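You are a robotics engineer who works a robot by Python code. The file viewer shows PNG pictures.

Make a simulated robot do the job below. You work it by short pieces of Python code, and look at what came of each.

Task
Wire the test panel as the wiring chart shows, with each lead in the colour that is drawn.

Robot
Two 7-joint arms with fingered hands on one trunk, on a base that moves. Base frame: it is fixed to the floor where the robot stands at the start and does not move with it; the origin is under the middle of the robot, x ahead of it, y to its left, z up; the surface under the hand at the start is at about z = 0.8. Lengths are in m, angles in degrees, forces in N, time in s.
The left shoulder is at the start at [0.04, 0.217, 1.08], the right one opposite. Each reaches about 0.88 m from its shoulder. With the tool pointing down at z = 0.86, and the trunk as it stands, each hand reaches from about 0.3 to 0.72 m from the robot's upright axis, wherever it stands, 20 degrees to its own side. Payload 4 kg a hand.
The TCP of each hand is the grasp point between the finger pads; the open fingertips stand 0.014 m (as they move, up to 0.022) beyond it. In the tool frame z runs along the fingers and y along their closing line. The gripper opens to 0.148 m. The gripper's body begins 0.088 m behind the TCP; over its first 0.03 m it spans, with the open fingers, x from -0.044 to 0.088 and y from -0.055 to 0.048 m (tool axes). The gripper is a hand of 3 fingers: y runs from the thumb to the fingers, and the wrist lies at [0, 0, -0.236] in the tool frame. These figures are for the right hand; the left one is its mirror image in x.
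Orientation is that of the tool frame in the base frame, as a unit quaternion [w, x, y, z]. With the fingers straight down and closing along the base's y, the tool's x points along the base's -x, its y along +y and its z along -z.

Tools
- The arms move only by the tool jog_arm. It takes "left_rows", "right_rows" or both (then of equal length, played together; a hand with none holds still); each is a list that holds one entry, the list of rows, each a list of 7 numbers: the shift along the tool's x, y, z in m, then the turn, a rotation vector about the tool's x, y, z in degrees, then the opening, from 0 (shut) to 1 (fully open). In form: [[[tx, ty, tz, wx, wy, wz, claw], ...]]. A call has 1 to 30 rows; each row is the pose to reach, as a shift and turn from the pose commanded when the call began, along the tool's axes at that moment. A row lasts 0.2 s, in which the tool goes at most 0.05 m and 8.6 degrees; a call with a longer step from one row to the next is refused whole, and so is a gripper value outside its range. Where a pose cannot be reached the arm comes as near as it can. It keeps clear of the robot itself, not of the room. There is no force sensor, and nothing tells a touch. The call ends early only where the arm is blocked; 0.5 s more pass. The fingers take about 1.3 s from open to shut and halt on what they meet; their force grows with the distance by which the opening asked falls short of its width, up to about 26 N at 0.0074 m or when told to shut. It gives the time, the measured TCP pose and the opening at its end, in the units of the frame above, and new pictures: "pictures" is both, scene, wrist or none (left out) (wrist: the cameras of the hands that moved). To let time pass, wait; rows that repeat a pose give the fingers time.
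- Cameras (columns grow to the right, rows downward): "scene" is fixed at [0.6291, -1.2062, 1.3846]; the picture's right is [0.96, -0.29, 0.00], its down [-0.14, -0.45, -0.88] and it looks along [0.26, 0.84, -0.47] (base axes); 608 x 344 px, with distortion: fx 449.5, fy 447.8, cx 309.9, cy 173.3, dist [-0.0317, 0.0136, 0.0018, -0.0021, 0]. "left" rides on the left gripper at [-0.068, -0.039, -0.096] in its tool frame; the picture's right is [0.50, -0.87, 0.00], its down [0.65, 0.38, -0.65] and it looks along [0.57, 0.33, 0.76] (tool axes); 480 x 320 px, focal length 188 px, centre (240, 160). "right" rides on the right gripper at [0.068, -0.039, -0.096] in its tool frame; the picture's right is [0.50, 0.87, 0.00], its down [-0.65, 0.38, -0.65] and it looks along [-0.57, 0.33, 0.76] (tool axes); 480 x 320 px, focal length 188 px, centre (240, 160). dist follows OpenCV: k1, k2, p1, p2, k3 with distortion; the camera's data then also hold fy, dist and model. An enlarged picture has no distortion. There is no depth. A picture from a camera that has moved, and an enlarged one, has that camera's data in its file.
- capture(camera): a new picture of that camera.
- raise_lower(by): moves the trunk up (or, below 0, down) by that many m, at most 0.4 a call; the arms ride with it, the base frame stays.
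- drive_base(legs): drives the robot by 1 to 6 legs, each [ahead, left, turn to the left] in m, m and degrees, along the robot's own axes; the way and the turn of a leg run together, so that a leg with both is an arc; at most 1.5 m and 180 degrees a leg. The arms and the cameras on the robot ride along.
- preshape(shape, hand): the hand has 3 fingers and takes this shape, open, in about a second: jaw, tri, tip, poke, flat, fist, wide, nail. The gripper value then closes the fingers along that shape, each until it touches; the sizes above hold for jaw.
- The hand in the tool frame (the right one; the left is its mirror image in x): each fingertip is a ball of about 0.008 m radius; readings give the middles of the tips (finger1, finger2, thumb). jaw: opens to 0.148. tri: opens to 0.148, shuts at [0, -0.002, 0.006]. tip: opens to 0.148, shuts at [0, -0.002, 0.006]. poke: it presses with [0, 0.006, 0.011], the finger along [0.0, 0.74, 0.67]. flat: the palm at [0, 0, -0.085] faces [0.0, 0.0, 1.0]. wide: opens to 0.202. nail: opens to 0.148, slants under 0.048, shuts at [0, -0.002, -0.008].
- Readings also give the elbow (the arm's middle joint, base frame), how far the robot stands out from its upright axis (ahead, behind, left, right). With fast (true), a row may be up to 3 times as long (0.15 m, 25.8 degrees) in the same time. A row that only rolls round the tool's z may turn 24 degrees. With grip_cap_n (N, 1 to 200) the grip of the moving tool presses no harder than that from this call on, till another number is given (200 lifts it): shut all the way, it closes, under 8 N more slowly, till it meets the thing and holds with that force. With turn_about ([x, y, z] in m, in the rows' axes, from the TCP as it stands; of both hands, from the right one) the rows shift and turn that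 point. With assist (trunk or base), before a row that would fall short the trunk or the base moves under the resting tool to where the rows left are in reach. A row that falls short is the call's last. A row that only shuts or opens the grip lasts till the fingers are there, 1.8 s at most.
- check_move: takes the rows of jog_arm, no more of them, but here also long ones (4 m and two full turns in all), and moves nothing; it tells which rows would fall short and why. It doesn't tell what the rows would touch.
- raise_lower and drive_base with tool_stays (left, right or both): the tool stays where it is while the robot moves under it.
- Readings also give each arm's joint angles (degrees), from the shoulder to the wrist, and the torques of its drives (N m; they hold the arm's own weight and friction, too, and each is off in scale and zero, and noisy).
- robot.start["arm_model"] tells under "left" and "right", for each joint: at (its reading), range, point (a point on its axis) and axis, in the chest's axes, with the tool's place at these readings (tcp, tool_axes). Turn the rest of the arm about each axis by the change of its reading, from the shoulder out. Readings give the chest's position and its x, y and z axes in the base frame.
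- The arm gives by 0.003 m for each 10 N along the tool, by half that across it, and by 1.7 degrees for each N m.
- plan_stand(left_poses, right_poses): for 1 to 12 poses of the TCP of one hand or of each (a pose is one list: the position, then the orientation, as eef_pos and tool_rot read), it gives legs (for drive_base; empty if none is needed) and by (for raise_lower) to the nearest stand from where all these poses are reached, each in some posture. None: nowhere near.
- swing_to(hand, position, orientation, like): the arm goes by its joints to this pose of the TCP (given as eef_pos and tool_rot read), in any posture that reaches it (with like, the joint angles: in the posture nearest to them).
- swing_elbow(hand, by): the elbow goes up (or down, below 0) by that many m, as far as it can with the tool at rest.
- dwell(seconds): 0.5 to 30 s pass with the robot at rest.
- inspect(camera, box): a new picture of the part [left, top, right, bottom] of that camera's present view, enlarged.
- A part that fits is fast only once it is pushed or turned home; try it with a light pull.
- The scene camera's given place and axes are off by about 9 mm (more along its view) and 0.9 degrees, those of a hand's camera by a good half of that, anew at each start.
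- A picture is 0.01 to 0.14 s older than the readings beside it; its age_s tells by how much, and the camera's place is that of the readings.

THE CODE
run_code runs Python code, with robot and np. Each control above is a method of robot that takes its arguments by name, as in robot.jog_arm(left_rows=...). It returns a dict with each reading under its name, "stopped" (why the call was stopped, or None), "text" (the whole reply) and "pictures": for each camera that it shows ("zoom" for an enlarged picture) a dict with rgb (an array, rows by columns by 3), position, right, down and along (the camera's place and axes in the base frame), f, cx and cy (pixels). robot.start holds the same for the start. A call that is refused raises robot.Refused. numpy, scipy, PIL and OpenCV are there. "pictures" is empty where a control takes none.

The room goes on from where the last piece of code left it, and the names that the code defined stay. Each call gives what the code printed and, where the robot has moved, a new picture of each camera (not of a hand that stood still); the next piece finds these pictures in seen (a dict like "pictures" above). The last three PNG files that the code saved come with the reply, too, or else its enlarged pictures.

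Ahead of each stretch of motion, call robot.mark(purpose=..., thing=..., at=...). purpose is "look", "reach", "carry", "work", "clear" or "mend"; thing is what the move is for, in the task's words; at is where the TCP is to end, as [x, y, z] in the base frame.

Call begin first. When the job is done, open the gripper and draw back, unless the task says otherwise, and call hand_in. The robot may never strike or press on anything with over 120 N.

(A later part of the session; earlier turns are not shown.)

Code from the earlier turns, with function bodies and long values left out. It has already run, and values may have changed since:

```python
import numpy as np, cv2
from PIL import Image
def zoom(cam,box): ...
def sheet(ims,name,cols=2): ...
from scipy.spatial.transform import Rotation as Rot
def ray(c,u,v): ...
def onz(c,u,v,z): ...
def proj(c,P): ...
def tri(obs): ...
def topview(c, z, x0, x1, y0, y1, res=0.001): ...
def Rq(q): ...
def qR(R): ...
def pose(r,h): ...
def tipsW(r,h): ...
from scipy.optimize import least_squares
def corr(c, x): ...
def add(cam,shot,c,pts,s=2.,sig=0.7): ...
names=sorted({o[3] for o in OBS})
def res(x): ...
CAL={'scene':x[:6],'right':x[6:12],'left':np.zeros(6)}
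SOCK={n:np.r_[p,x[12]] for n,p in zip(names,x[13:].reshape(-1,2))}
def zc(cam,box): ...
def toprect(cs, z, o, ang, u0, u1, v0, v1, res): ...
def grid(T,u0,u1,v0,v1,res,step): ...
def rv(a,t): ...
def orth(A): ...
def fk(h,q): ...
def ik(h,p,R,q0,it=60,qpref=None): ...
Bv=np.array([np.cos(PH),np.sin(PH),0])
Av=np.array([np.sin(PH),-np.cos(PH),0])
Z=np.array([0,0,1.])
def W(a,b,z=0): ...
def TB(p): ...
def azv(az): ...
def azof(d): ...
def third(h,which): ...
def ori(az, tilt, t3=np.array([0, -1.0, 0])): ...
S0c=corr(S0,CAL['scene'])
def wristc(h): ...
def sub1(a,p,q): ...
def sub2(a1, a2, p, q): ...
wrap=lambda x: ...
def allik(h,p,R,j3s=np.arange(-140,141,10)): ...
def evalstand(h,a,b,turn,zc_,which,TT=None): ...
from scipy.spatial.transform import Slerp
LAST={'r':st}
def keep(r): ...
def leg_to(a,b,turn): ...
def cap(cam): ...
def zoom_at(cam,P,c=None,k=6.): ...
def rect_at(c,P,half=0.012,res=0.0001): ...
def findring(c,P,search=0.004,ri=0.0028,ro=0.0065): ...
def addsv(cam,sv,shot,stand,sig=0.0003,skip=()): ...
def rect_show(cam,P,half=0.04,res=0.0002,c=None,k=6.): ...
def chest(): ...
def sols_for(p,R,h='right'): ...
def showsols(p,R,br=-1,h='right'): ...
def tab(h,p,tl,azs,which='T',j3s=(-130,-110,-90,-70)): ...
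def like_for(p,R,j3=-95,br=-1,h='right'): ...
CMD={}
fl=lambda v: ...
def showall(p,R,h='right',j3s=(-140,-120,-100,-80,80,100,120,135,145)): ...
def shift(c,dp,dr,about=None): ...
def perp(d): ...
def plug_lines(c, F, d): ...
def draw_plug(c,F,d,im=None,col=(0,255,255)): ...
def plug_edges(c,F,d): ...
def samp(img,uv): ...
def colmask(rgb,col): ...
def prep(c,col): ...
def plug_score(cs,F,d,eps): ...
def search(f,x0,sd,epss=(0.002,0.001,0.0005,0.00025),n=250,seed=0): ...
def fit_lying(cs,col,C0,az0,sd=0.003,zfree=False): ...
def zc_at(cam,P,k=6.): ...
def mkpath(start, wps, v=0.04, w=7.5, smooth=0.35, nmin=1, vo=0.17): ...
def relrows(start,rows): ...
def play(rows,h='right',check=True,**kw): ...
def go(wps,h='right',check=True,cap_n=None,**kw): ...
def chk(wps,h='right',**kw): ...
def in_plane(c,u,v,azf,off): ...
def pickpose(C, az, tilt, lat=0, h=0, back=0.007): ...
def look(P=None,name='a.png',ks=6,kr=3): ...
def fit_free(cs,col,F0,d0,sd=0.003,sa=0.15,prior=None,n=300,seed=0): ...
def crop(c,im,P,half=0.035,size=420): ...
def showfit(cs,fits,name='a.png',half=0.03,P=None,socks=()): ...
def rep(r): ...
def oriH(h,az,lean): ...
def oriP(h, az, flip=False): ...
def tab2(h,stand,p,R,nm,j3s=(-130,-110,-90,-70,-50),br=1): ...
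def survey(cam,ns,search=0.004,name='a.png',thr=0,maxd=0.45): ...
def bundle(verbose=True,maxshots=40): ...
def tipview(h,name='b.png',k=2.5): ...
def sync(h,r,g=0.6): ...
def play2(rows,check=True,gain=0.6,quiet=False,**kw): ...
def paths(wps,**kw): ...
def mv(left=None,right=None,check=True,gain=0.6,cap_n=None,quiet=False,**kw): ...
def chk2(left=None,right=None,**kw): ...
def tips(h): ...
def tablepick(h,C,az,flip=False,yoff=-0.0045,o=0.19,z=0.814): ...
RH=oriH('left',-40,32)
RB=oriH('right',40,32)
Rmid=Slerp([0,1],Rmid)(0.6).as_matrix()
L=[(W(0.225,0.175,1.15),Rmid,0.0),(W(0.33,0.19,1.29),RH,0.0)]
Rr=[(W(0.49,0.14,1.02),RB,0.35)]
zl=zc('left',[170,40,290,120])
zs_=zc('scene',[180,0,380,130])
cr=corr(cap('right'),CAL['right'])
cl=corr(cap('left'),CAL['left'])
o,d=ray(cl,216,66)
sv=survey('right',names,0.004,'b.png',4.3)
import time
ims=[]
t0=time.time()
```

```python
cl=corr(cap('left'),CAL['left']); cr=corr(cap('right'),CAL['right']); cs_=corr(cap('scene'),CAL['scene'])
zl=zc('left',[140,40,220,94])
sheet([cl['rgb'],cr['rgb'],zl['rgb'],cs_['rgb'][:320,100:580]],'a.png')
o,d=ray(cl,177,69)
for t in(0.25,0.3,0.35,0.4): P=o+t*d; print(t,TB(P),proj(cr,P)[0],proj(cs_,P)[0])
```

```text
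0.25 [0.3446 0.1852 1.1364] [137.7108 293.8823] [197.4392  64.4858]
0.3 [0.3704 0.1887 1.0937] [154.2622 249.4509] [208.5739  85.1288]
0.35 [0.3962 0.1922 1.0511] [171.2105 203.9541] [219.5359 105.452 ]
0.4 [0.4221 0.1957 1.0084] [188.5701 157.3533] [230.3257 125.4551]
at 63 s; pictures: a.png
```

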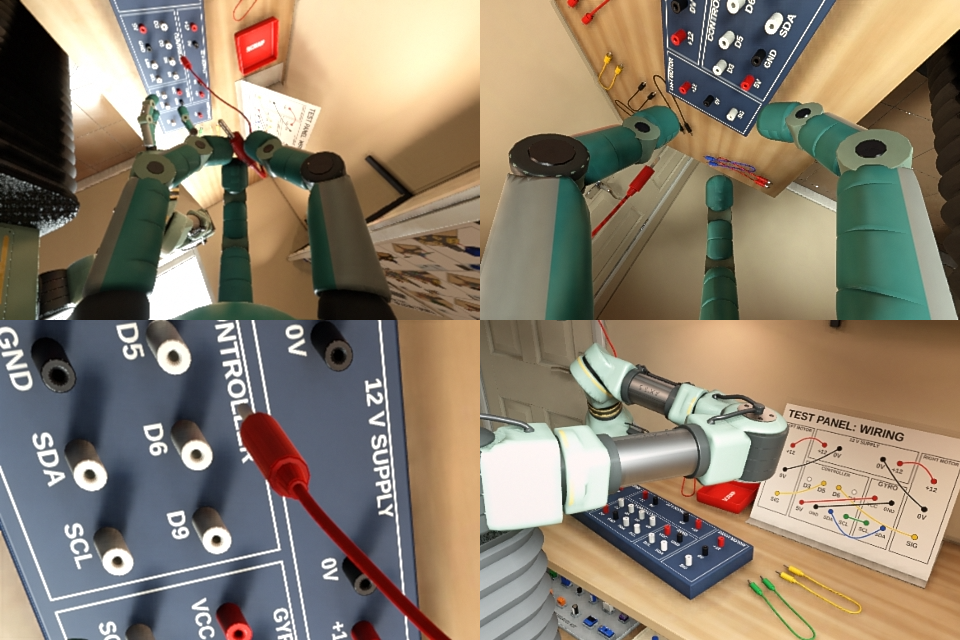

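```python
svl=survey('left',names,0.006,'b.png',4.3,maxd=0.6); addsv('left',svl,8,2,sig=0.0004); bundle()
cl=corr(cap('left'),CAL['left']); cr=corr(cap('right'),CAL['right'])
P,e=tri([(cl,185.5,62.5),(cr,160.5,180.5)]); print(TB(P),e)
c1=zc_at('left',P,6); c2=zc_at('right',P,6)
F,d,s=fit_free([c1,c2],'red',P-0.013*Z,-Z,0.003,0.2); print(TB(F),d@Av,d@Bv,d[2],s)
showfit([c1,c2],[(F,d)],half=0.04)
```

```text
left {'5V': (-2.6, -2.6), 'D3': (-2.3, -3.0), 'D5': (-2.6, -2.8), 'D6': (-2.7, -2.7), 'D9': (-2.9, -2.7), 'GND': (-2.4, -2.4), 'S0L': (-2.5, -2.8), 'S12L': (-2.4, -3.0), 'SCL': (-3.2, -2.5), 'SDA': (-3.0, -2.5)}
scene [ -4.   -3.1  -5.9  -2.8 -10.4 -14.6] +- [2.6 2.  2.9 1.7 2.6 1.7]
right [  2.   -0.1  11.5  -1.2 -12.2  14. ] +- [0.7 0.9 0.9 1.8 1.8 2.2]
left [-0.6 -3.6 -5.6  4.7  8.1 -2.2] +- [1.3 1.3 1.4 2.6 2.9 2.6]
z 0.8576 cost 18.1 283 last shots [[-0.1, -0.3, -0.1, -0.9, 1.2, -0.1], [0.3, -0.1, 0.1, 0.5, -0.4, -0.8], [0.2, 0.0, 0.2, -0.5, -1.5, 0.4]] stands [-2.7 -0.1 -1.8 -0.2 -0.7  0.2] 5V [0.4105 0.1747 0.8576] 0.3563
[0.4011 0.2134 1.036 ] [np.float64(0.0014315505025508466), np.float64(0.0014315505025509793)]
[0.4035 0.2132 1.0213] 0.031355411604606837 -0.021665690498396898 -0.9992734540746759 1.4710008
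at 63 s; pictures: b.png, a.png
```

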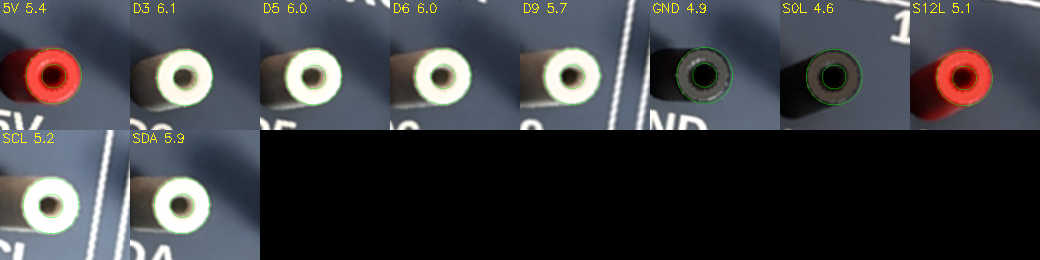

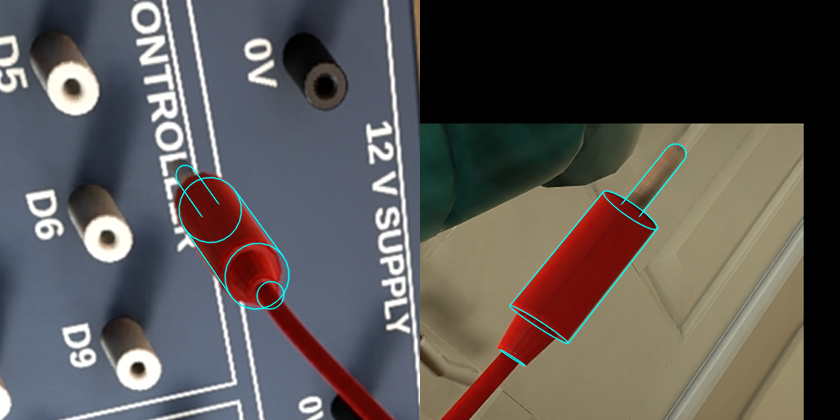

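```python
robot.mark(purpose='reach',thing='hanging plug of the red lead',at=fl(F+0.018*Z))
GC=np.array([0,0,0.006])
def airpose(F,d,R,up=0.018): return F-up*d-R@GC
pg=airpose(F,d,RB)
r=mv(right=[(pg+0.045*azv(40),RB,0.33),(pg,RB,0.24)],v=0.022); print(tips('right'))
def inhand(h,F,d):
    p,R=pose(LAST['r'],h); f=R.T@(F-p); dd=R.T@d; s=(0.006-f[2])/dd[2]
    print(h,'F',np.round(f*1000,1),'d',dd.round(2),'axis at tips',np.round(1000*(f+s*dd),1),'grip from front %.1f'%(-1000*s),'tilt from vertical',np.degrees([d@Av,d@Bv]).round(1))
    return f+s*dd,-s
c1=zc_at('left',F,6); c2=zc_at('right',F+0.008*Z,3)
F,d,s=fit_free([c1,c2],'red',F,d,0.002,0.08); print(TB(F),s); inhand('right',F,d)
showfit([c1,c2],[(F,d)],half=0.04,P=F+0.01*Z)
```

```text
R t 64.7 [0.4044 0.2128 1.0436] err [-0.5  1.7 -0.8] [-0.1  0.2  0.2] gap 0.0335 q [88, 13, -76, 104, -144, 98, 79]
[[20.5, 12.0, 6.6], [-22.1, 13.4, 5.7], [-0.4, -24.7, 5.4]]
[0.4022 0.2142 1.0212] 1.5194697
right F [ 8.   5.5 20.4] d [0.49 0.26 0.83] axis at tips [-0.5  1.   6. ] grip from front 17.3 tilt from vertical [ 2.1 -1. ]
at 65 s; pictures: scene, right, a.png
```

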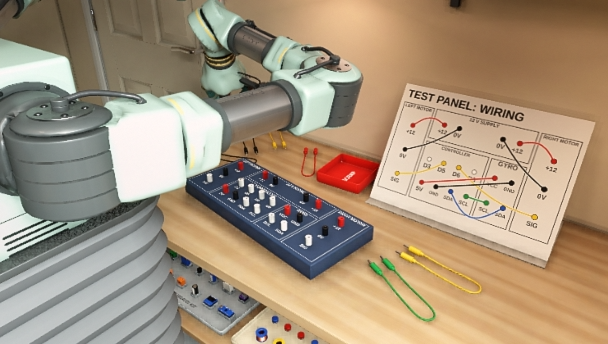

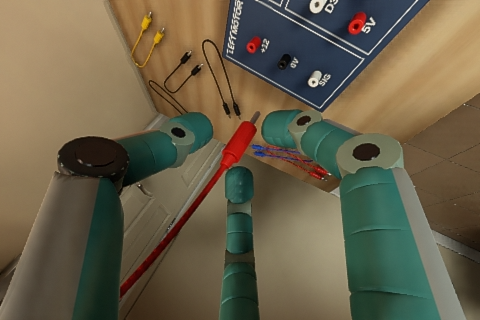

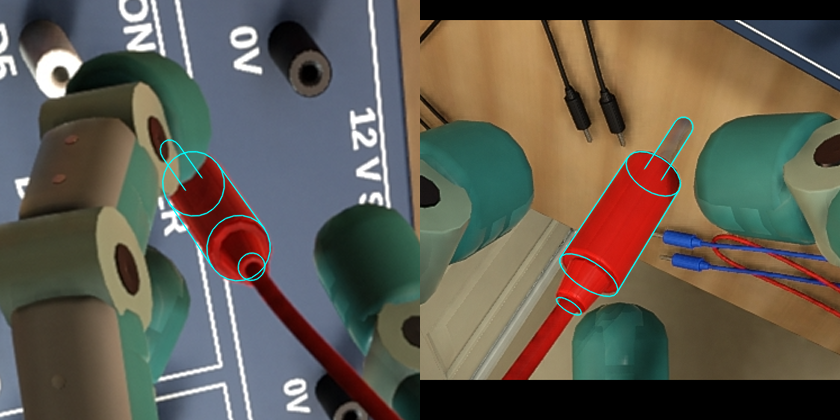

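```python
r=play2({'right':[(*CMD['right'][:2],0.0)]},grip_cap_n=10,gain=0); print(tips('right'))
c1=zc_at('left',F,6); c2=zc_at('right',F+0.004*Z,3)
F,d,s=fit_free([c1,c2],'red',F,d,0.002,0.15); print(TB(F),s); inhand('right',F,d)
showfit([c1,c2],[(F,d)],half=0.04,P=F+0.006*Z)
```

```text
R t 66.5 [0.4046 0.2128 1.0436] err [-0.1  0.7 -0.3] [-0.1  0.1 -0. ] gap 0.0081 q [88, 13, -76, 104, -144, 98, 79]
[[9.9, 5.0, 6.0], [-9.9, 5.7, 6.0], [0.4, -12.5, 5.3]]
[0.4016 0.2163 1.0216] 0.8554174
right F [ 6.7  3.9 21.1] d [0.41 0.13 0.9 ] axis at tips [-0.2  1.7  6. ] grip from front 16.8 tilt from vertical [-0.2  8.4]
at 67 s; pictures: scene, right, a.png
```

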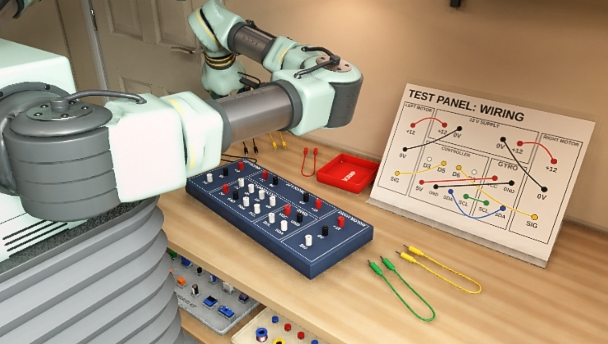

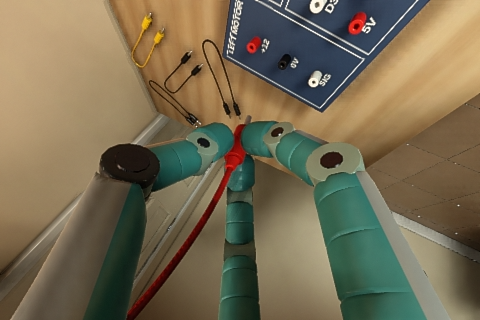

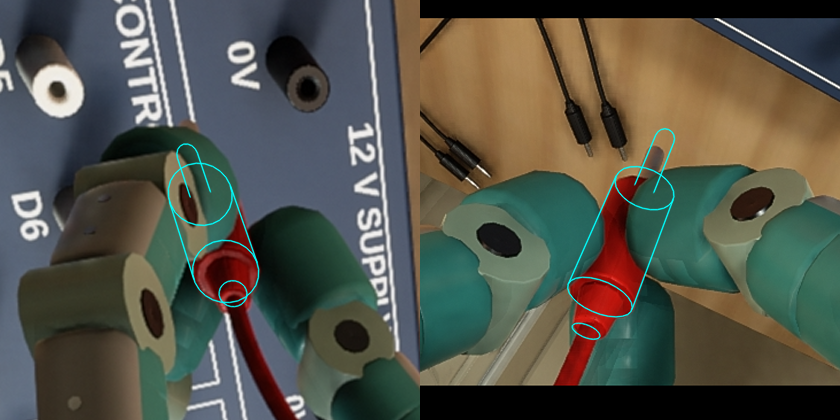

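```python
from scipy.optimize import minimize, fsolve
from scipy.integrate import solve_ivp
def hang2d(th0,EI,L,Pw=0.06,w=0.15):
    # th: angle of the cable's direction above horizontal; returns end of cable and its angle, and path
    N=40; ds=L/N
    def E(th):
        t=np.r_[th0,th]; y=np.cumsum(np.sin(th))*ds; k=np.diff(t); wt=np.r_[2,np.ones(N-1)]
        e=0.5*EI*np.sum(wt*k*k)/ds+w*ds*np.sum(y-0.5*ds*np.sin(th))+Pw*(y[-1]+0.022*np.sin(th[-1]))
        g=EI*(wt*k-np.r_[k[1:],0])/ds+np.cos(th)*ds*(w*ds*(N-np.arange(N)-0.5)+Pw); g[-1]+=Pw*0.022*np.cos(th[-1])
        return e*1e3,g*1e3
    th=minimize(E,np.maximum(th0-np.arange(1,N+1)*0.2,-1.5),jac=True,method='L-BFGS-B').x
    return np.sum(np.cos(th))*ds,np.sum(np.sin(th))*ds,th[-1]
pL,RL=pose(LAST['r'],'left'); c0=pL+RL@np.array([0.019,-0.003,0.009]); e0=RL[:,0]; th0=np.arcsin(e0[2]); end=W(0.4030,0.2135,1.0213+0.033)
print(TB(c0),np.degrees(th0),azof(e0),TB(end)-TB(c0),azof(end-c0))
tgt=np.array([np.linalg.norm((end-c0)[:2]),(end-c0)[2]])
sol=least_squares(lambda x:np.array(hang2d(th0,x[0]*1e-4,x[1])[:2])-tgt,[1,0.28],diff_step=0.02); EI,LC=sol.x[0]*1e-4,sol.x[1]; print(EI,LC,sol.fun)
for t in(30,50,60,70,80,90): x,y,a=hang2d(np.radians(t),EI,LC); print(t,round(x,3),round(y,3),round(np.degrees(a)))
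sheet([cv2.resize(crop(c2,c2['rgb'],F+0.006*Z,0.03,640)['rgb'],(640,640)),crop(c1,c1['rgb'],F+0.006*Z,0.03,640)['rgb']],'a.png')
k1=crop(c2,c2['rgb'],F+0.006*Z,0.03,640); k2=crop(c1,c1['rgb'],F+0.006*Z,0.03,640)
```

```text
[0.3466 0.2019 1.2913] 27.282491661875024 106.10585164287819 [ 0.0564  0.0116 -0.237 ] 101.62952038448267
0.00010372236947277671 0.26849992623286234 [ 0. -0.]
30 0.058 -0.236 -90
50 0.064 -0.225 -90
60 0.066 -0.219 -90
70 0.067 -0.214 -90
80 0.068 -0.208 -90
90 0.068 -0.202 -90
at 67 s; pictures: a.png
```

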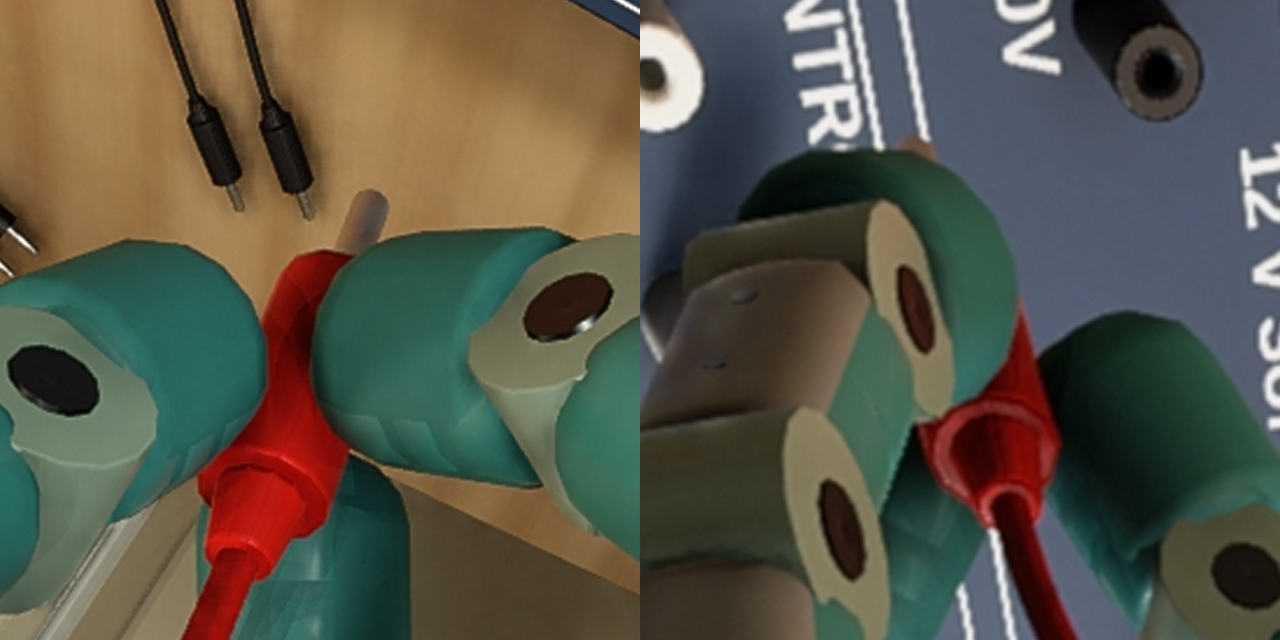

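```python
T_,e1=tri([(k1,370.5,207.5),(k2,274.5,155.5)]); B_,e2=tri([(k1,237.5,553.5),(k2,367.5,503.5)]); print(np.linalg.norm(T_-B_),e1,e2)
dm=(T_-B_)/np.linalg.norm(T_-B_); inhand('right',T_-0.014*dm,dm)
def fingermask(rgb):
    x=cv2.GaussianBlur(rgb.astype(np.float32),(0,0),1.0); R,G,B=x[...,0],x[...,1],x[...,2]; S=R+G+B+15; sm=lambda v:np.clip(v,0,1)
    return sm(((G-R)/S-0.05)/0.04)*sm((0.13-(G-B)/S)/0.03)*sm(((G-B)/S+0.05)/0.02)
def prep(c,col):
    if 'g' not in c:
        c['g']=cv2.GaussianBlur(np.sqrt(c['rgb'].astype(np.float32)+8),(0,0),1.0); c['m']=colmask(c['rgb'],col); c['o']=cv2.dilate(fingermask(c['rgb']),np.ones((3,3)))
def plug_edges2(c,F,d):
    P,N,K=plug_edges(c,F,d); o=np.array(c['position']); v=F-o; v=v-d*(v@d); v/=np.linalg.norm(v); n=np.cross(d,v)
    s=np.linspace(-.028,-.033,4); r=np.linspace(.0032,.0025,4); P2=[F+np.outer(s,d)+sg*np.outer(r,n) for sg in(1,-1)]
    return np.vstack([P]+P2),np.vstack([N,np.tile(n,(4,1)),np.tile(-n,(4,1))]),np.r_[K,np.zeros(8,int)]
def plug_score(cs,F,d,eps):
    sc=0
    for c in cs:
        P,N,K=plug_edges2(c,F,d); e=np.where(K==1,min(eps,0.001),eps)[:,None]; ui=proj(c,P-e*N); uo=proj(c,P+e*N)
        dg=np.sqrt(np.linalg.norm(samp(c['g'],ui)-samp(c['g'],uo),axis=1)); mi=samp(c['m'],ui); mo=samp(c['m'],uo); oi=samp(c['o'],ui); oo=samp(c['o'],uo)
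        body=np.where(K==0,(1-oi)*((1-0.6*oo)*(mi+0.2*dg*mi)-0.6*(1-mi))-1.3*mo+0.3*oi,0)
        pin=np.where(K==1,(1-oi)*(1-0.7*oo)*(1-mi)*(1-mo)*0.7*(dg-0.6)+0.15*oi,0)
        sc+=c.get('w',1)*np.sum(body+pin)/len(P)
    return sc
def gripprior(h,w=0.03):
    p,R=pose(LAST['r'],h); cen=tipsW(LAST['r'],h).mean(0)
    return lambda F,d:w*(np.linalg.norm(np.cross(cen-F,d))/0.002)**2
for c in(c1,c2): c.pop('g',None)
for seed in(0,1):
    F2,d2,s=fit_free([c1,c2],'red',F,d,0.002,0.15,prior=gripprior('right'),seed=seed); print(s,np.round(1000*(F2+0.014*d2-T_),1)); inhand('right',F2,d2)
F3,d3,s=fit_free([c2],'red',F,d,0.002,0.15,prior=gripprior('right')); print('one camera',s,np.round(1000*(F3+0.014*d3-T_),1)); inhand('right',F3,d3)
showfit([c1,c2],[(F2,d2)],half=0.035,P=F+0.006*Z)
```

```text
0.04657189183218943 [np.float64(0.00018821760893630233), np.float64(0.00018821760893605516)] [np.float64(4.820636087664066e-05), np.float64(4.8206360876690515e-05)]
right F [ 3.8  4.2 22.2] d [0.28 0.15 0.95] axis at tips [-0.9  1.7  6. ] grip from front 17.0 tilt from vertical [-8.3 10.6]
0.35122477959883125 [  2.8 -11.3   2.5]
right F [ 7.9  3.9 17.1] d [0.63 0.11 0.77] axis at tips [-1.2  2.3  6. ] grip from front 14.4 tilt from vertical [13.5  3.3]
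0.3796159875823175 [  3.3 -12.    3.1]
right F [ 8.3  3.6 16.3] d [0.64 0.11 0.76] axis at tips [-0.2  2.2  6. ] grip from front 13.5 tilt from vertical [13.9  3.5]
one camera 0.36377899854537876 [-0.1 -1.4  1.5]
right F [ 4.7  4.1 20.1] d [0.24 0.16 0.96] axis at tips [1.2 1.8 6. ] grip from front 14.7 tilt from vertical [-10.4  10.8]
at 67 s; pictures: a.png
```

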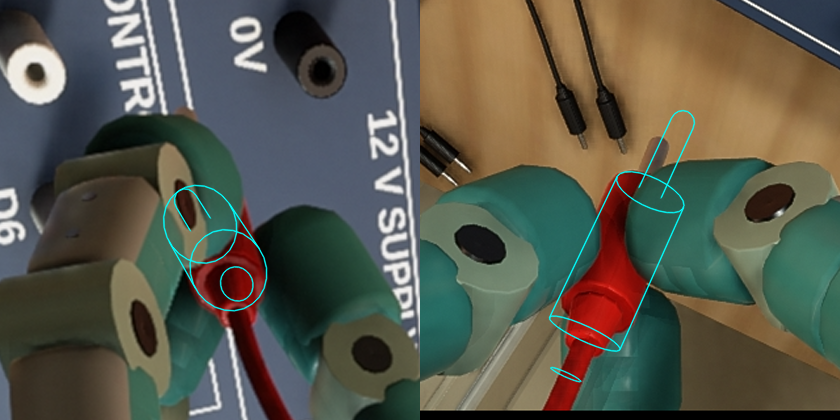

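```python
HOLD={}
def sethold(h,T_,B_):
    d=(T_-B_)/np.linalg.norm(T_-B_); F=T_-0.014*d; p,R=pose(LAST['r'],h); HOLD[h]=(R.T@(F-p),R.T@d); inhand(h,F,d); return F,d
def held(h,P=None):
    p,R=pose(LAST['r'],h) if P is None else P[:2]; return p+R@HOLD[h][0],R@HOLD[h][1]
sethold('right',T_,B_)
def hangpoint(h,P):
    F,d=held(h,P); c0=F-0.033*d; e=-d; hz=np.r_[e[:2],0]; hz/=np.linalg.norm(hz)
    x,y,a=hang2d(np.arcsin(e[2]),EI,LC); return c0+x*hz+y*Z-0.033*Z,np.degrees(np.arcsin(e[2])),azof(e)
Rtop=oriH('right',60,2); ptop=W(0.40,0.165,1.195)
Fh,el,azh=hangpoint('right',(ptop,Rtop)); print(TB(Fh),el,azh)
RL2=oriH('left',-45,32); pl=airpose(Fh,-Z,RL2,0.017)
sl=lambda A,B,t:Slerp([0,1],Rot.from_matrix([A,B]))(t).as_matrix()
L=[(W(0.245,0.20,1.15),sl(CMD['left'][1],RL2,.5),0.),(pl,RL2,0.)]
Rr=[(W(0.45,0.19,1.12),sl(CMD['right'][1],Rtop,.5),0.),(ptop,Rtop,0.)]
ps=paths({'left':L,'right':Rr},v=0.028,smooth=1.5); print([round(np.linalg.norm(a[0]-b[0]),3) for a,b in zip(ps['left'],ps['right'])])
robot.mark(purpose='reach',thing='other plug of the red lead',at=fl(pl))
r=play2(ps); print(tips('left'),tips('right'))
sheet([cap('left')['rgb'],cap('right')['rgb']],'b.png')
r=play2({'left':[(*CMD['left'][:2],0.27)]}); print(tips('left'))
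```

```text
right F [ 3.8  4.2 22.2] d [0.28 0.15 0.95] axis at tips [-0.9  1.7  6. ] grip from front 17.0 tilt from vertical [-8.3 10.6]
[0.3355 0.1971 0.9598] 73.77003240873343 -117.9378495384954
[np.float64(0.244), np.float64(0.221), np.float64(0.203), np.float64(0.192), np.float64(0.186), np.float64(0.183), np.float64(0.178), np.float64(0.171), np.float64(0.165), np.float64(0.164), np.float64(0.172), np.float64(0.188), np.float64(0.211), np.float64(0.225)]
L t 69.9 [0.3342 0.1933 0.9821] err [ 1.  -1.6  0.2] [-0.1 -0.1  0.3] gap 0.0128 q [67, 48, -62, 120, -137, 92, 54]
R t 69.9 [0.4001 0.1641 1.1948] err [ 0.1 -0.9 -0.2] [ 0.1 -0.4 -0.3] gap 0.0087 q [116, -2, -86, 67, -112, 125, 29]
[[-8.3, 6.7, 3.8], [7.8, 7.1, 3.8], [-0.1, -14.6, 6.5]] [[8.3, 4.5, 4.9], [-10.8, 5.3, 5.5], [0.4, -12.5, 5.3]]
L t 70.9 [0.3342 0.1927 0.9816] err [ 0.3 -1.2 -0.4] [-0.1 -0.   0.2] gap 0.0404 q [67, 48, -62, 120, -137, 92, 55]
[[-23.7, 14.1, 6.5], [23.7, 13.7, 5.8], [0.2, -27.3, 6.0]]
at 71 s; pictures: scene, right, left, b.png
```

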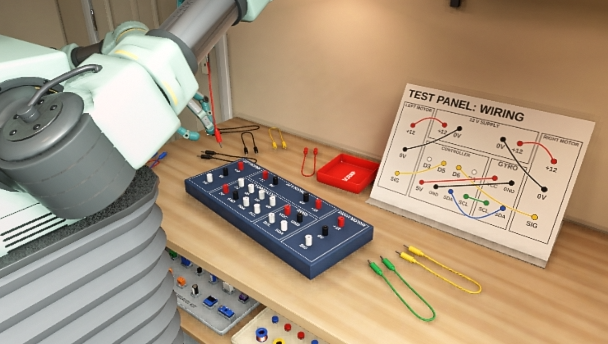

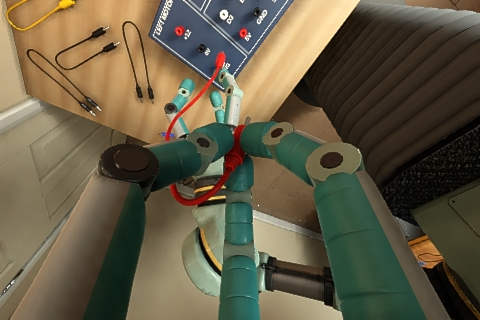

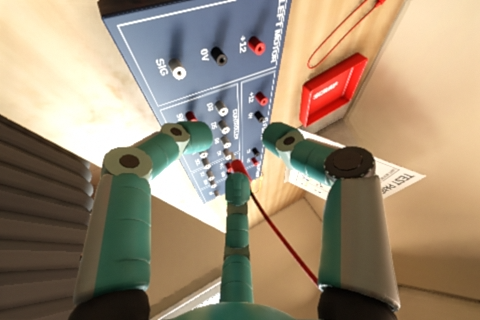

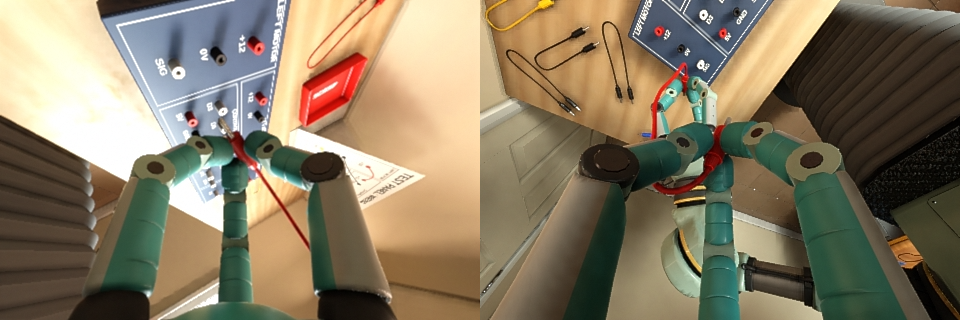

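```python
time.sleep(3.6)
P=W(0.36,0.19,0.975)
def views(P,cams=('left','right','scene'),half=0.06,size=400,name='a.png',k=None):
    out=[]
    for cam in cams:
        c=cap(cam); dist=(P-c['position'])@c['along']; kk=float(np.clip(c['rgb'].shape[0]/(2*half*c['f']/max(dist,0.02)),1,6))
        z=zoom_at(cam,P,c,kk)
        if z is None: print(cam,'does not see it'); continue
        z=corr(z,CAL[cam]); q=crop(z,z['rgb'],P,half,size); q['cam']=cam; out.append(q)
    if name: sheet([q['rgb'] for q in out],name,cols=len(out))
    return out
vs=views(P); time.sleep(3.6); vs=views(P,name='b.png')
```

```text
at 72 s; pictures: a.png, b.png
```

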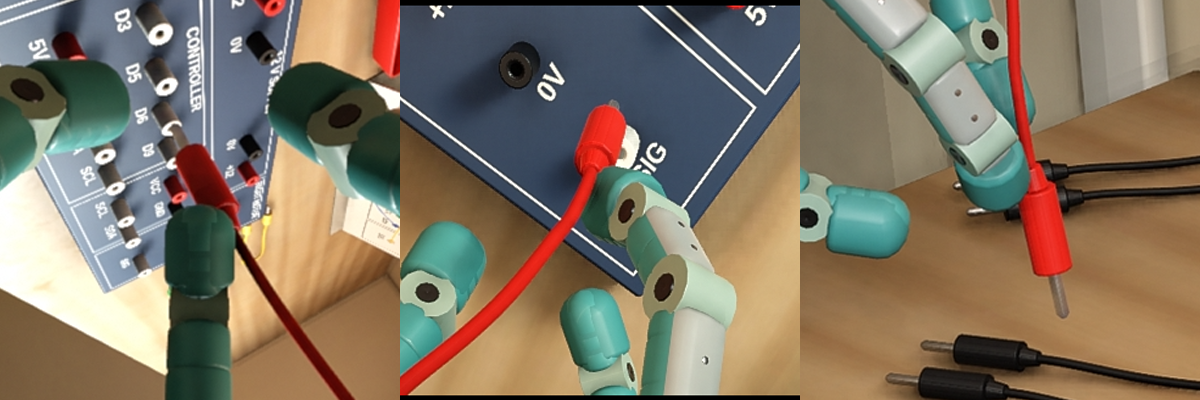

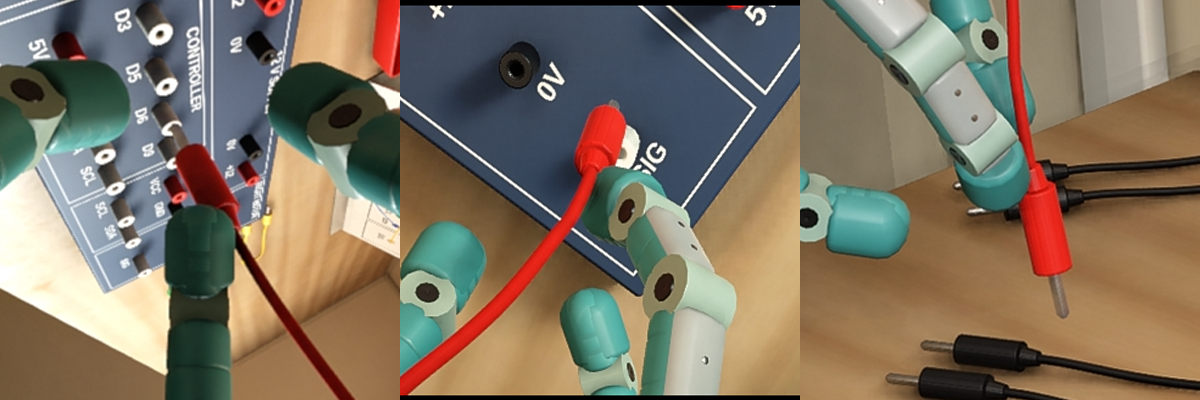

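```python
def keyp(vs,tipuv,rearuv):
    T_,e1=tri([(c,u%c['rgb'].shape[1]+.5,v+.5) for c,uv in zip(vs,tipuv) if uv for u,v in[uv]]); B_,e2=tri([(c,u%c['rgb'].shape[1]+.5,v+.5) for c,uv in zip(vs,rearuv) if uv for u,v in[uv]])
    print('len',round(1000*np.linalg.norm(T_-B_),1),'res',np.round(1000*np.array(e1),1),np.round(1000*np.array(e2),1)); return T_,B_
T_,B_=keyp(vs,[(171,128),(612,104),(1062,311)],[(239,226),(594,167),(1036,169)])
d=(T_-B_)/np.linalg.norm(T_-B_); F=T_-0.014*d; print(TB(T_),TB(B_),np.degrees([d@Av,d@Bv]))
print([TB(t) for t in tipsW(LAST['r'],'left')],TB(CMD['left'][0]))
```

```text
len 46.5 res [2.1 1.5 1.3] [0.9 1.  0.6]
[0.3749 0.1966 0.9387] [0.3703 0.1962 0.9849] [5.6948 0.5227]
[array([0.3204, 0.1782, 0.9615]), array([0.3613, 0.1864, 0.984 ]), array([0.3279, 0.2198, 0.9838])] [0.334  0.1932 0.9818]
at 72 s; pictures: none, as the robot has not moved
```

```python
robot.mark(purpose='mend',thing='other plug of the red lead',at=fl(CMD['left'][0]))
r=mv([(CMD['left'][0]-0.008*Bv+0.004*Av-0.007*Z,CMD['left'][1],0.30)],nmin=3)
def settle(P,cam='left',col='red',n=5):
    last=None
    for i in range(n):
        time.sleep(3.7); z=zoom_at(cam,P,None,2); m=colmask(z['rgb'],col)>0.5
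        if last is not None and (m^last).sum()<0.03*max(m.sum(),1): return i
        last=m
    return -1
P=W(0.345,0.195,0.97); print(settle(P)); vs=views(P)
```

```text
L t 72.8 [0.3361 0.1866 0.9751] err [-2.   1.4  0.3] [-0.1  0.   0.2] gap 0.044 q [66, 48, -62, 122, -139, 91, 56]
1
at 74 s; pictures: scene, left, a.png
```

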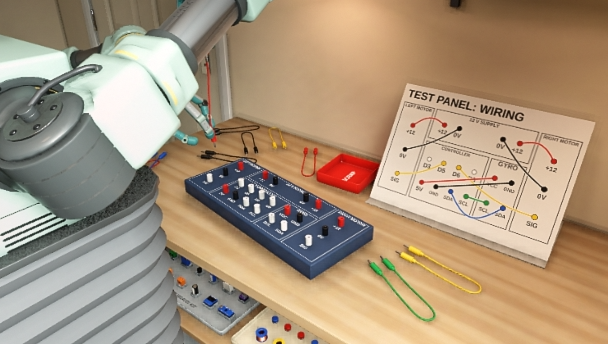

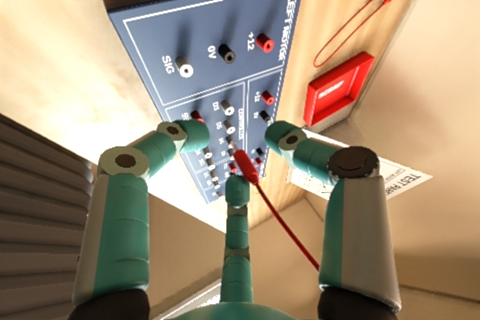

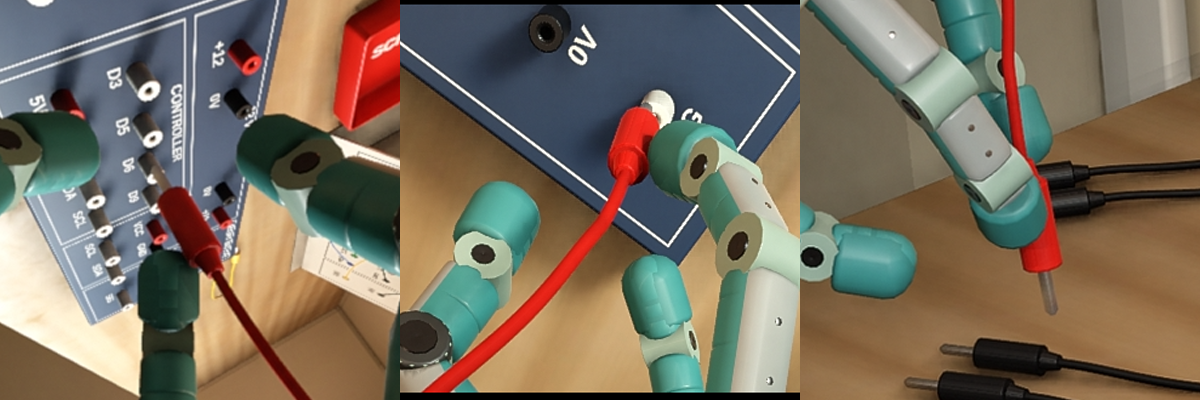

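```python
T_,B_=keyp(vs,[(146,159),(648,104),(1051,308)],[(216,271),(625,176),(1030,158)])
d=(T_-B_)/np.linalg.norm(T_-B_); F=T_-0.014*d; print(TB(T_),TB(B_),np.degrees([d@Av,d@Bv]))
print([TB(t) for t in tipsW(LAST['r'],'left')],TB(CMD['left'][0]))
F2,d2,s=fit_free(vs,'red',F,d,0.001,0.05); print(TB(F),TB(F2),np.degrees([d2@Av,d2@Bv]),s); inhand('left',F2,d2)
svl=survey('left',names,0.004,'b.png',4.3); addsv('left',svl,9,2)
svr=survey('right',names,0.004,'c.png',4.3); addsv('right',svr,10,2); bundle()
```

```text
len 50.4 res [3.9 2.1 3.5] [2.2 0.6 2.2]
[0.3647 0.1923 0.9372] [0.3619 0.1914 0.9875] [3.1701 0.9782]
[array([0.3203, 0.1713, 0.9543]), array([0.366 , 0.1801, 0.978 ]), array([0.3286, 0.2158, 0.9777])] [0.3369 0.186  0.975 ]
[0.3639 0.1921 0.9512] [0.3665 0.1902 0.9528] [1.8343 0.5007] 0.10378684
left F [16.8 12.3 31.6] d [-0.43  0.26  0.86] axis at tips [29.7  4.4  6. ] grip from front 29.7 tilt from vertical [1.8 0.5]
left {'D3': (-1.2, -2.4), 'D5': (-1.0, -2.3), 'L0': (-1.2, -2.8), 'L12': (-1.2, -2.7), 'LSIG': (-1.2, -2.2), 'S0L': (-1.1, -2.0), 'S12L': (-1.1, -2.2), 'SCL': (-0.8, -2.1), 'SDA': (-1.0, -2.1), 'VCC': (-0.1, -2.4), 'gSCL': (-0.5, -2.2), 'gSDA': (-0.3, -2.2)}
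right {'5V': (1.0, 0.1), 'D3': (0.9, 0.2), 'GND': (1.2, 0.7)}
scene [ -3.3  -2.8  -6.5  -2.8 -11.2 -14.9] +- [2.3 2.  2.9 1.7 2.3 1.6]
right [  2.3  -0.2  11.7  -1.8 -12.4  13.6] +- [0.7 0.9 0.9 1.6 1.7 2. ]
left [ 0.8 -3.9 -5.4  6.2  6.7 -2.7] +- [1.  1.  1.1 2.  2.1 2.1]
z 0.8571 cost 23.9 325 last shots [[-0.0, -0.0, 0.3, -1.5, -0.5, 0.4], [0.6, 0.2, 0.1, 1.0, -0.5, 0.4], [-0.3, 0.2, 0.0, 1.2, 1.3, -0.7]] stands [-3.3 -0.2 -1.5 -0.7 -0.5  0.4] 5V [0.41   0.1746 0.8571] 0.3568
at 74 s; pictures: b.png, c.png
```

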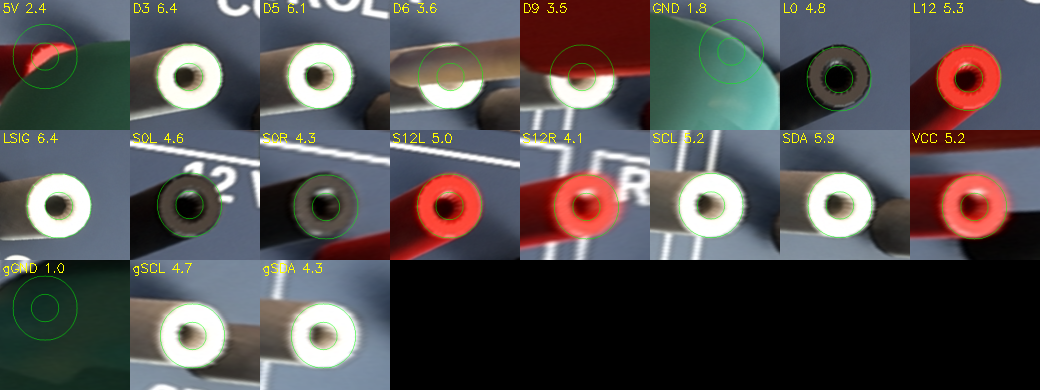

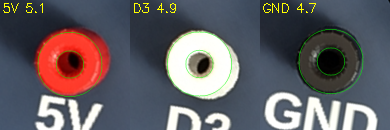

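```python
vs=views(W(0.363,0.191,0.965),half=0.04,name=None)
F2,d2,s=fit_free(vs,'red',F,d,0.002,0.05); print(TB(F2),np.degrees([d2@Av,d2@Bv]),s); inhand('left',F2,d2)
showfit(vs,[(F2,d2)],half=0.04,P=W(0.363,0.191,0.965))
```

```text
[0.3644 0.1918 0.9551] [5.1478 1.26  ] 0.61400634
left F [16.3  9.6 29.5] d [-0.38  0.27  0.89] axis at tips [26.4  2.4  6. ] grip from front 26.6 tilt from vertical [5.1 1.3]
at 74 s; pictures: a.png
```

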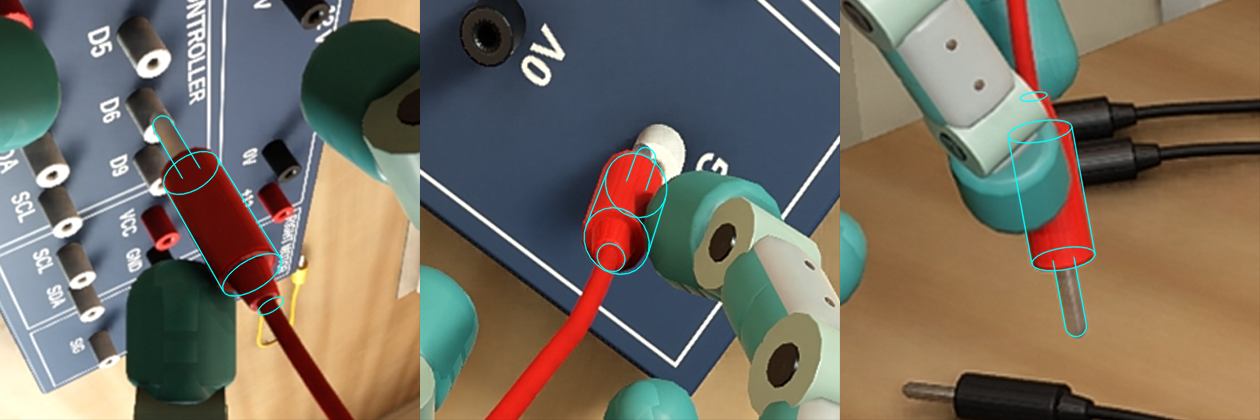

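```python
p0,R=CMD['left'][:2]; pg=airpose(F2,-Z,R)-0.003*Bv-0.002*Av
r=mv([(p0+0.016*Av-0.002*Bv,R,0.30),(pg,R,0.27)],v=0.008)
P=F2+0.01*Z; print(settle(P)); vs=views(P,half=0.04,name=None)
F2,d2,s=fit_free(vs,'red',F2,-Z,0.004,0.08); print(TB(F2),np.degrees([d2@Av,d2@Bv]),s); inhand('left',F2,d2)
showfit(vs,[(F2,d2)],half=0.04,P=P)
```

```text
L t 75.5 [0.3604 0.1865 0.9775] err [ 0.2  0.  -0.7] [-0. -0.  0.] gap 0.0381 q [68, 45, -63, 122, -141, 93, 58]
1
[0.3611 0.1909 0.9527] [5.0695 1.6389] 0.8893104
left F [-10.1   2.7  22.9] d [-0.38  0.26  0.89] axis at tips [-2.9 -2.3  6. ] grip from front 19.1 tilt from vertical [5.1 1.6]
at 76 s; pictures: scene, left, a.png
```

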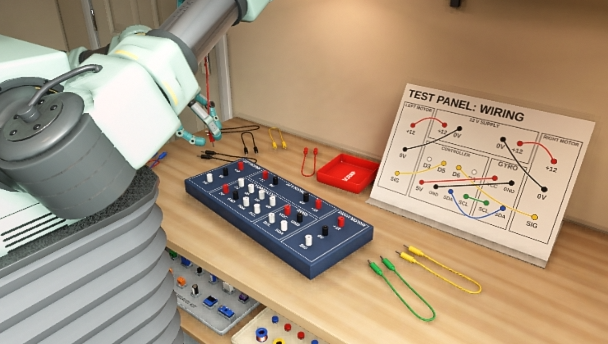

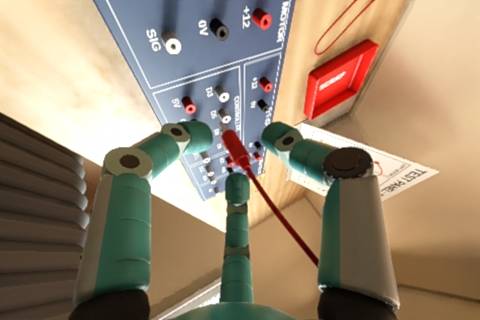

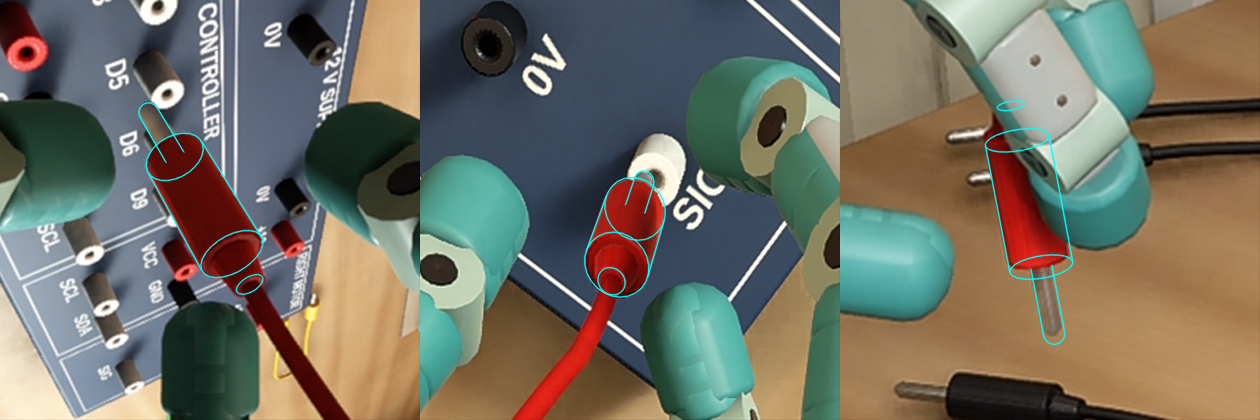

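```python
robot.mark(purpose='reach',thing='other plug of the red lead',at=fl(F2+0.018*Z))
def closeon(h,F,d,up=0.0185):
    p,R=pose(LAST['r'],h); dp=(F-up*d)-(p+R@GC); p1=CMD[h][0]+dp; R1=CMD[h][1]; o=CMD[h][2]
    r=play2({h:[(p1,R1,o-0.04),(p1,R1,o-0.08),(p1,R1,0.0)]},grip_cap_n=10,gain=0.3); print(tips(h))
closeon('left',F2,d2)
vs=views(F2+0.008*Z,half=0.032,size=440)
```

```text
L t 78.1 [0.3563 0.1895 0.9774] err [-0.8  1.4  0.9] [-0. -0.  0.] gap 0.0096 q [67, 45, -63, 121, -140, 93, 58]
[[-9.4, 4.8, 5.3], [10.8, 5.7, 4.1], [0.0, -11.1, 4.2]]
at 78 s; pictures: scene, left, a.png
```

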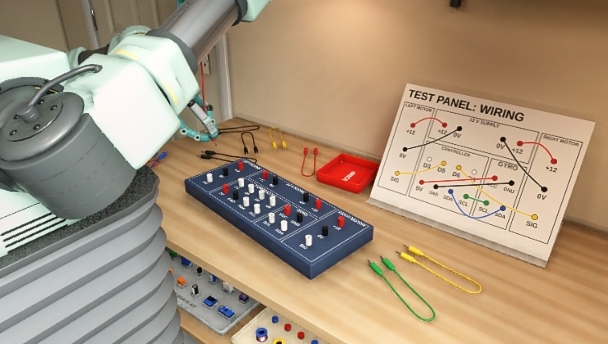

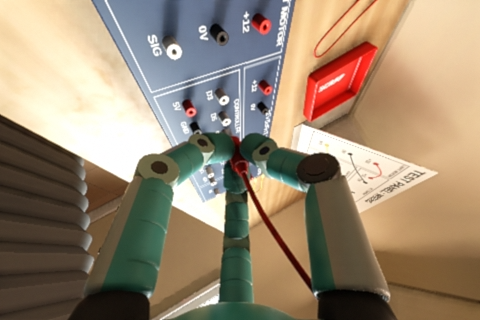

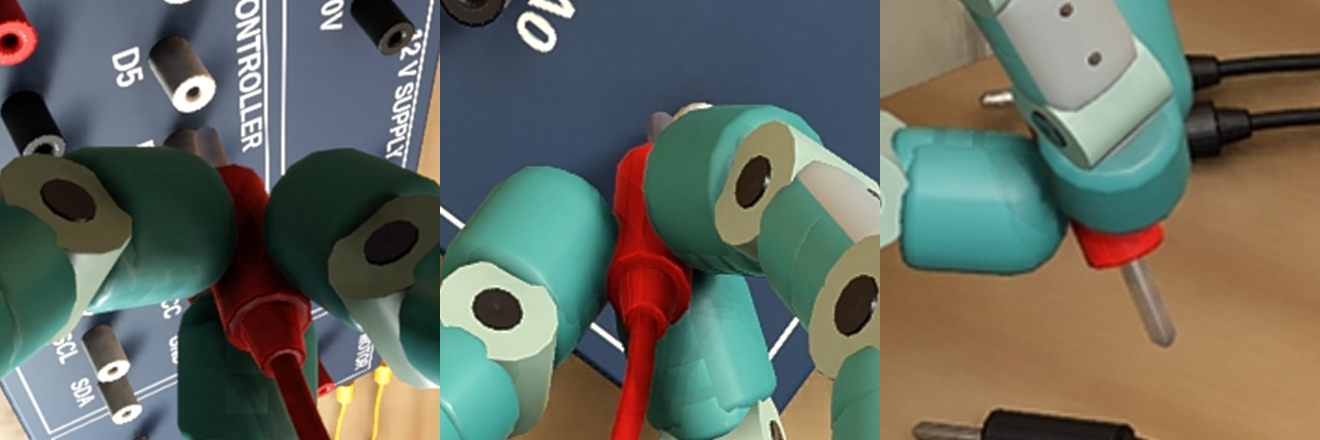

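```python
T_,B_=keyp(vs,[(205,138),(660,124),(1162,335)],[(282,357),(646,322),None]); sethold('left',T_,B_)
def capsules(h,P,r=None):
    p,R,o=P; r=max(11.5,8+74*o) if r is None else r; out=[]; sx=1 if h=='right' else -1
    for azf,th in((30,0),(150,0),(-90,1)):
        e=np.array([sx*np.cos(np.radians(azf)),np.sin(np.radians(azf)),0]); rs=[11,25,82]
        dj=(np.interp(r,rs,[25,35,75] if th else [29,40,75.5]),np.interp(r,rs,[-12,-15,-18] if th else [-6,-9,-18])); mj=(np.interp(r,rs,[51,57,68] if th else [47,52,64]),np.interp(r,rs,[-41,-43,-48] if th else [-39,-41,-50]))
        pts=[p+R@(e*a+np.array([0,0,b]))/1000 for a,b in((r,6),dj,mj,(37,-88))]
        for a,b in zip(pts[:-1],pts[1:]): out.append((a,b,0.012 if th else 0.0105))
    out.append((p-0.125*R[:,2],p-0.13*R[:,2],0.052)); out.append((p-0.16*R[:,2],p-0.24*R[:,2],0.048))
    return out
def camcaps(h,P):
    p,R=P[:2]; c=p+R@np.array([0.072*(1 if h=='right' else -1),-0.041,-0.103]); return [(c,c+1e-4,0.024)]
def segd(a,b,c,d,n=25):
    t=np.linspace(0,1,n)[:,None]; X=a+t*(b-a); v=d-c; u=np.clip((X-c)@v/(v@v+1e-12),0,1)[:,None]; return np.linalg.norm(X-(c+u*v),axis=1).min()
CAMT={'right':np.array([0.068,-0.039,-0.096]),'left':np.array([-0.068,-0.039,-0.096])}
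def campose(h,P):
    s=1 if h=='right' else -1; A=orth(np.array([[0.5,0.866*s,0],[-0.65*s,0.38,-0.65],[-0.57*s,0.33,0.76]]).T)
    p,R=P[:2]; c={'position':p+R@CAMT[h],'right':R@A[:,0],'down':R@A[:,1],'along':R@A[:,2],'f':187.9,'cx':240.,'cy':160.}; return corr(c,CAL[h])
def sight(h,poses,X):
    c=campose(h,poses[h]); u,v=proj(c,X)[0]
    m=min(segd(c['position'],X,a,b,60)-r for k,P in poses.items() for a,b,r in capsules(k,P)[:9 if k==h else 11])
    return round(1000*m,1),int(u),int(v)
def handgap(poses):
    A=capsules('left',poses['left'])+camcaps('left',poses['left']); B=capsules('right',poses['right'])+camcaps('right',poses['right'])
    return round(min(segd(a,b,c,d)-r-s for a,b,r in A for c,d,s in B),3)
def plugpose(h,tip,az,extra=0):
    # hand pose that has the held plug upright, its pin's end at tip
    f,d=HOLD[h]; R=oriH(h,az,20); v=R@d; ax=np.cross(v,-Z); R=rv(ax,np.arcsin(np.linalg.norm(ax)))@R
    return np.array(tip)-R@(f+0.016*d),R
PL=(*plugpose('left',SOCK['L12']+0.008*Z,-40),0.)
for tb in[(0.50,0.28,0.90),(0.50,0.25,0.90),(0.52,0.30,0.90),(0.50,0.22,0.91),(0.48,0.28,0.92)]:
    for az_ in(30,50,70):
        PR=(*plugpose('right',W(*tb),az_),0.); ps={'left':PL,'right':PR}
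        print(tb,az_,handgap(ps),sight('right',ps,SOCK['L12']+0.004*Z),sight('left',ps,SOCK['L12']),sight('left',ps,SOCK['L12']+0.008*Z))
```

```text
len 46.6 res [0.2 0.5 0.5] [0.3 0.3]
left F [-3.   4.4 23. ] d [-0.22  0.16  0.96] axis at tips [0.9 1.6 6. ] grip from front 17.7 tilt from vertical [12.7 10.3]
(0.5, 0.28, 0.9) 30 0.058 (np.float64(0.3), 254, 182) (np.float64(7.0), 225, 123) (np.float64(3.5), 227, 129)
(0.5, 0.28, 0.9) 50 0.063 (np.float64(0.7), 221, 171) (np.float64(7.0), 225, 123) (np.float64(3.5), 227, 129)
(0.5, 0.28, 0.9) 70 0.07 (np.float64(-9.9), 190, 154) (np.float64(7.0), 225, 123) (np.float64(3.5), 227, 129)
(0.5, 0.25, 0.9) 30 0.062 (np.float64(-7.6), 235, 178) (np.float64(7.0), 225, 123) (np.float64(3.5), 227, 129)
(0.5, 0.25, 0.9) 50 0.069 (np.float64(-3.8), 202, 163) (np.float64(7.0), 225, 123) (np.float64(3.5), 227, 129)
(0.5, 0.25, 0.9) 70 0.076 (np.float64(-6.0), 171, 142) (np.float64(7.0), 225, 123) (np.float64(3.5), 227, 129)
(0.52, 0.3, 0.9) 30 0.08 (np.float64(8.7), 267, 192) (np.float64(7.0), 225, 123) (np.float64(3.5), 227, 129)
(0.52, 0.3, 0.9) 50 0.083 (np.float64(-5.2), 230, 182) (np.float64(7.0), 225, 123) (np.float64(3.5), 227, 129)
(0.52, 0.3, 0.9) 70 0.09 (np.float64(-3.4), 196, 167) (np.float64(7.0), 225, 123) (np.float64(3.5), 227, 129)
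(0.5, 0.22, 0.91) 30 0.076 (np.float64(2.4), 218, 169) (np.float64(7.0), 225, 123) (np.float64(3.5), 227, 129)
(0.5, 0.22, 0.91) 50 0.083 (np.float64(-10.3), 186, 150) (np.float64(7.0), 225, 123) (np.float64(3.5), 227, 129)
(0.5, 0.22, 0.91) 70 0.09 (np.float64(2.7), 155, 124) (np.float64(7.0), 225, 123) (np.float64(3.5), 227, 129)
(0.48, 0.28, 0.92) 30 0.047 (np.float64(2.5), 258, 163) (np.float64(7.0), 225, 123) (np.float64(3.5), 227, 129)
(0.48, 0.28, 0.92) 50 0.048 (np.float64(-2.5), 229, 154) (np.float64(7.0), 225, 123) (np.float64(3.5), 227, 129)
(0.48, 0.28, 0.92) 70 0.054 (np.float64(-7.5), 202, 138) (np.float64(7.0), 225, 123) (np.float64(3.5), 227, 129)
at 78 s; pictures: none, as the robot has not moved
```

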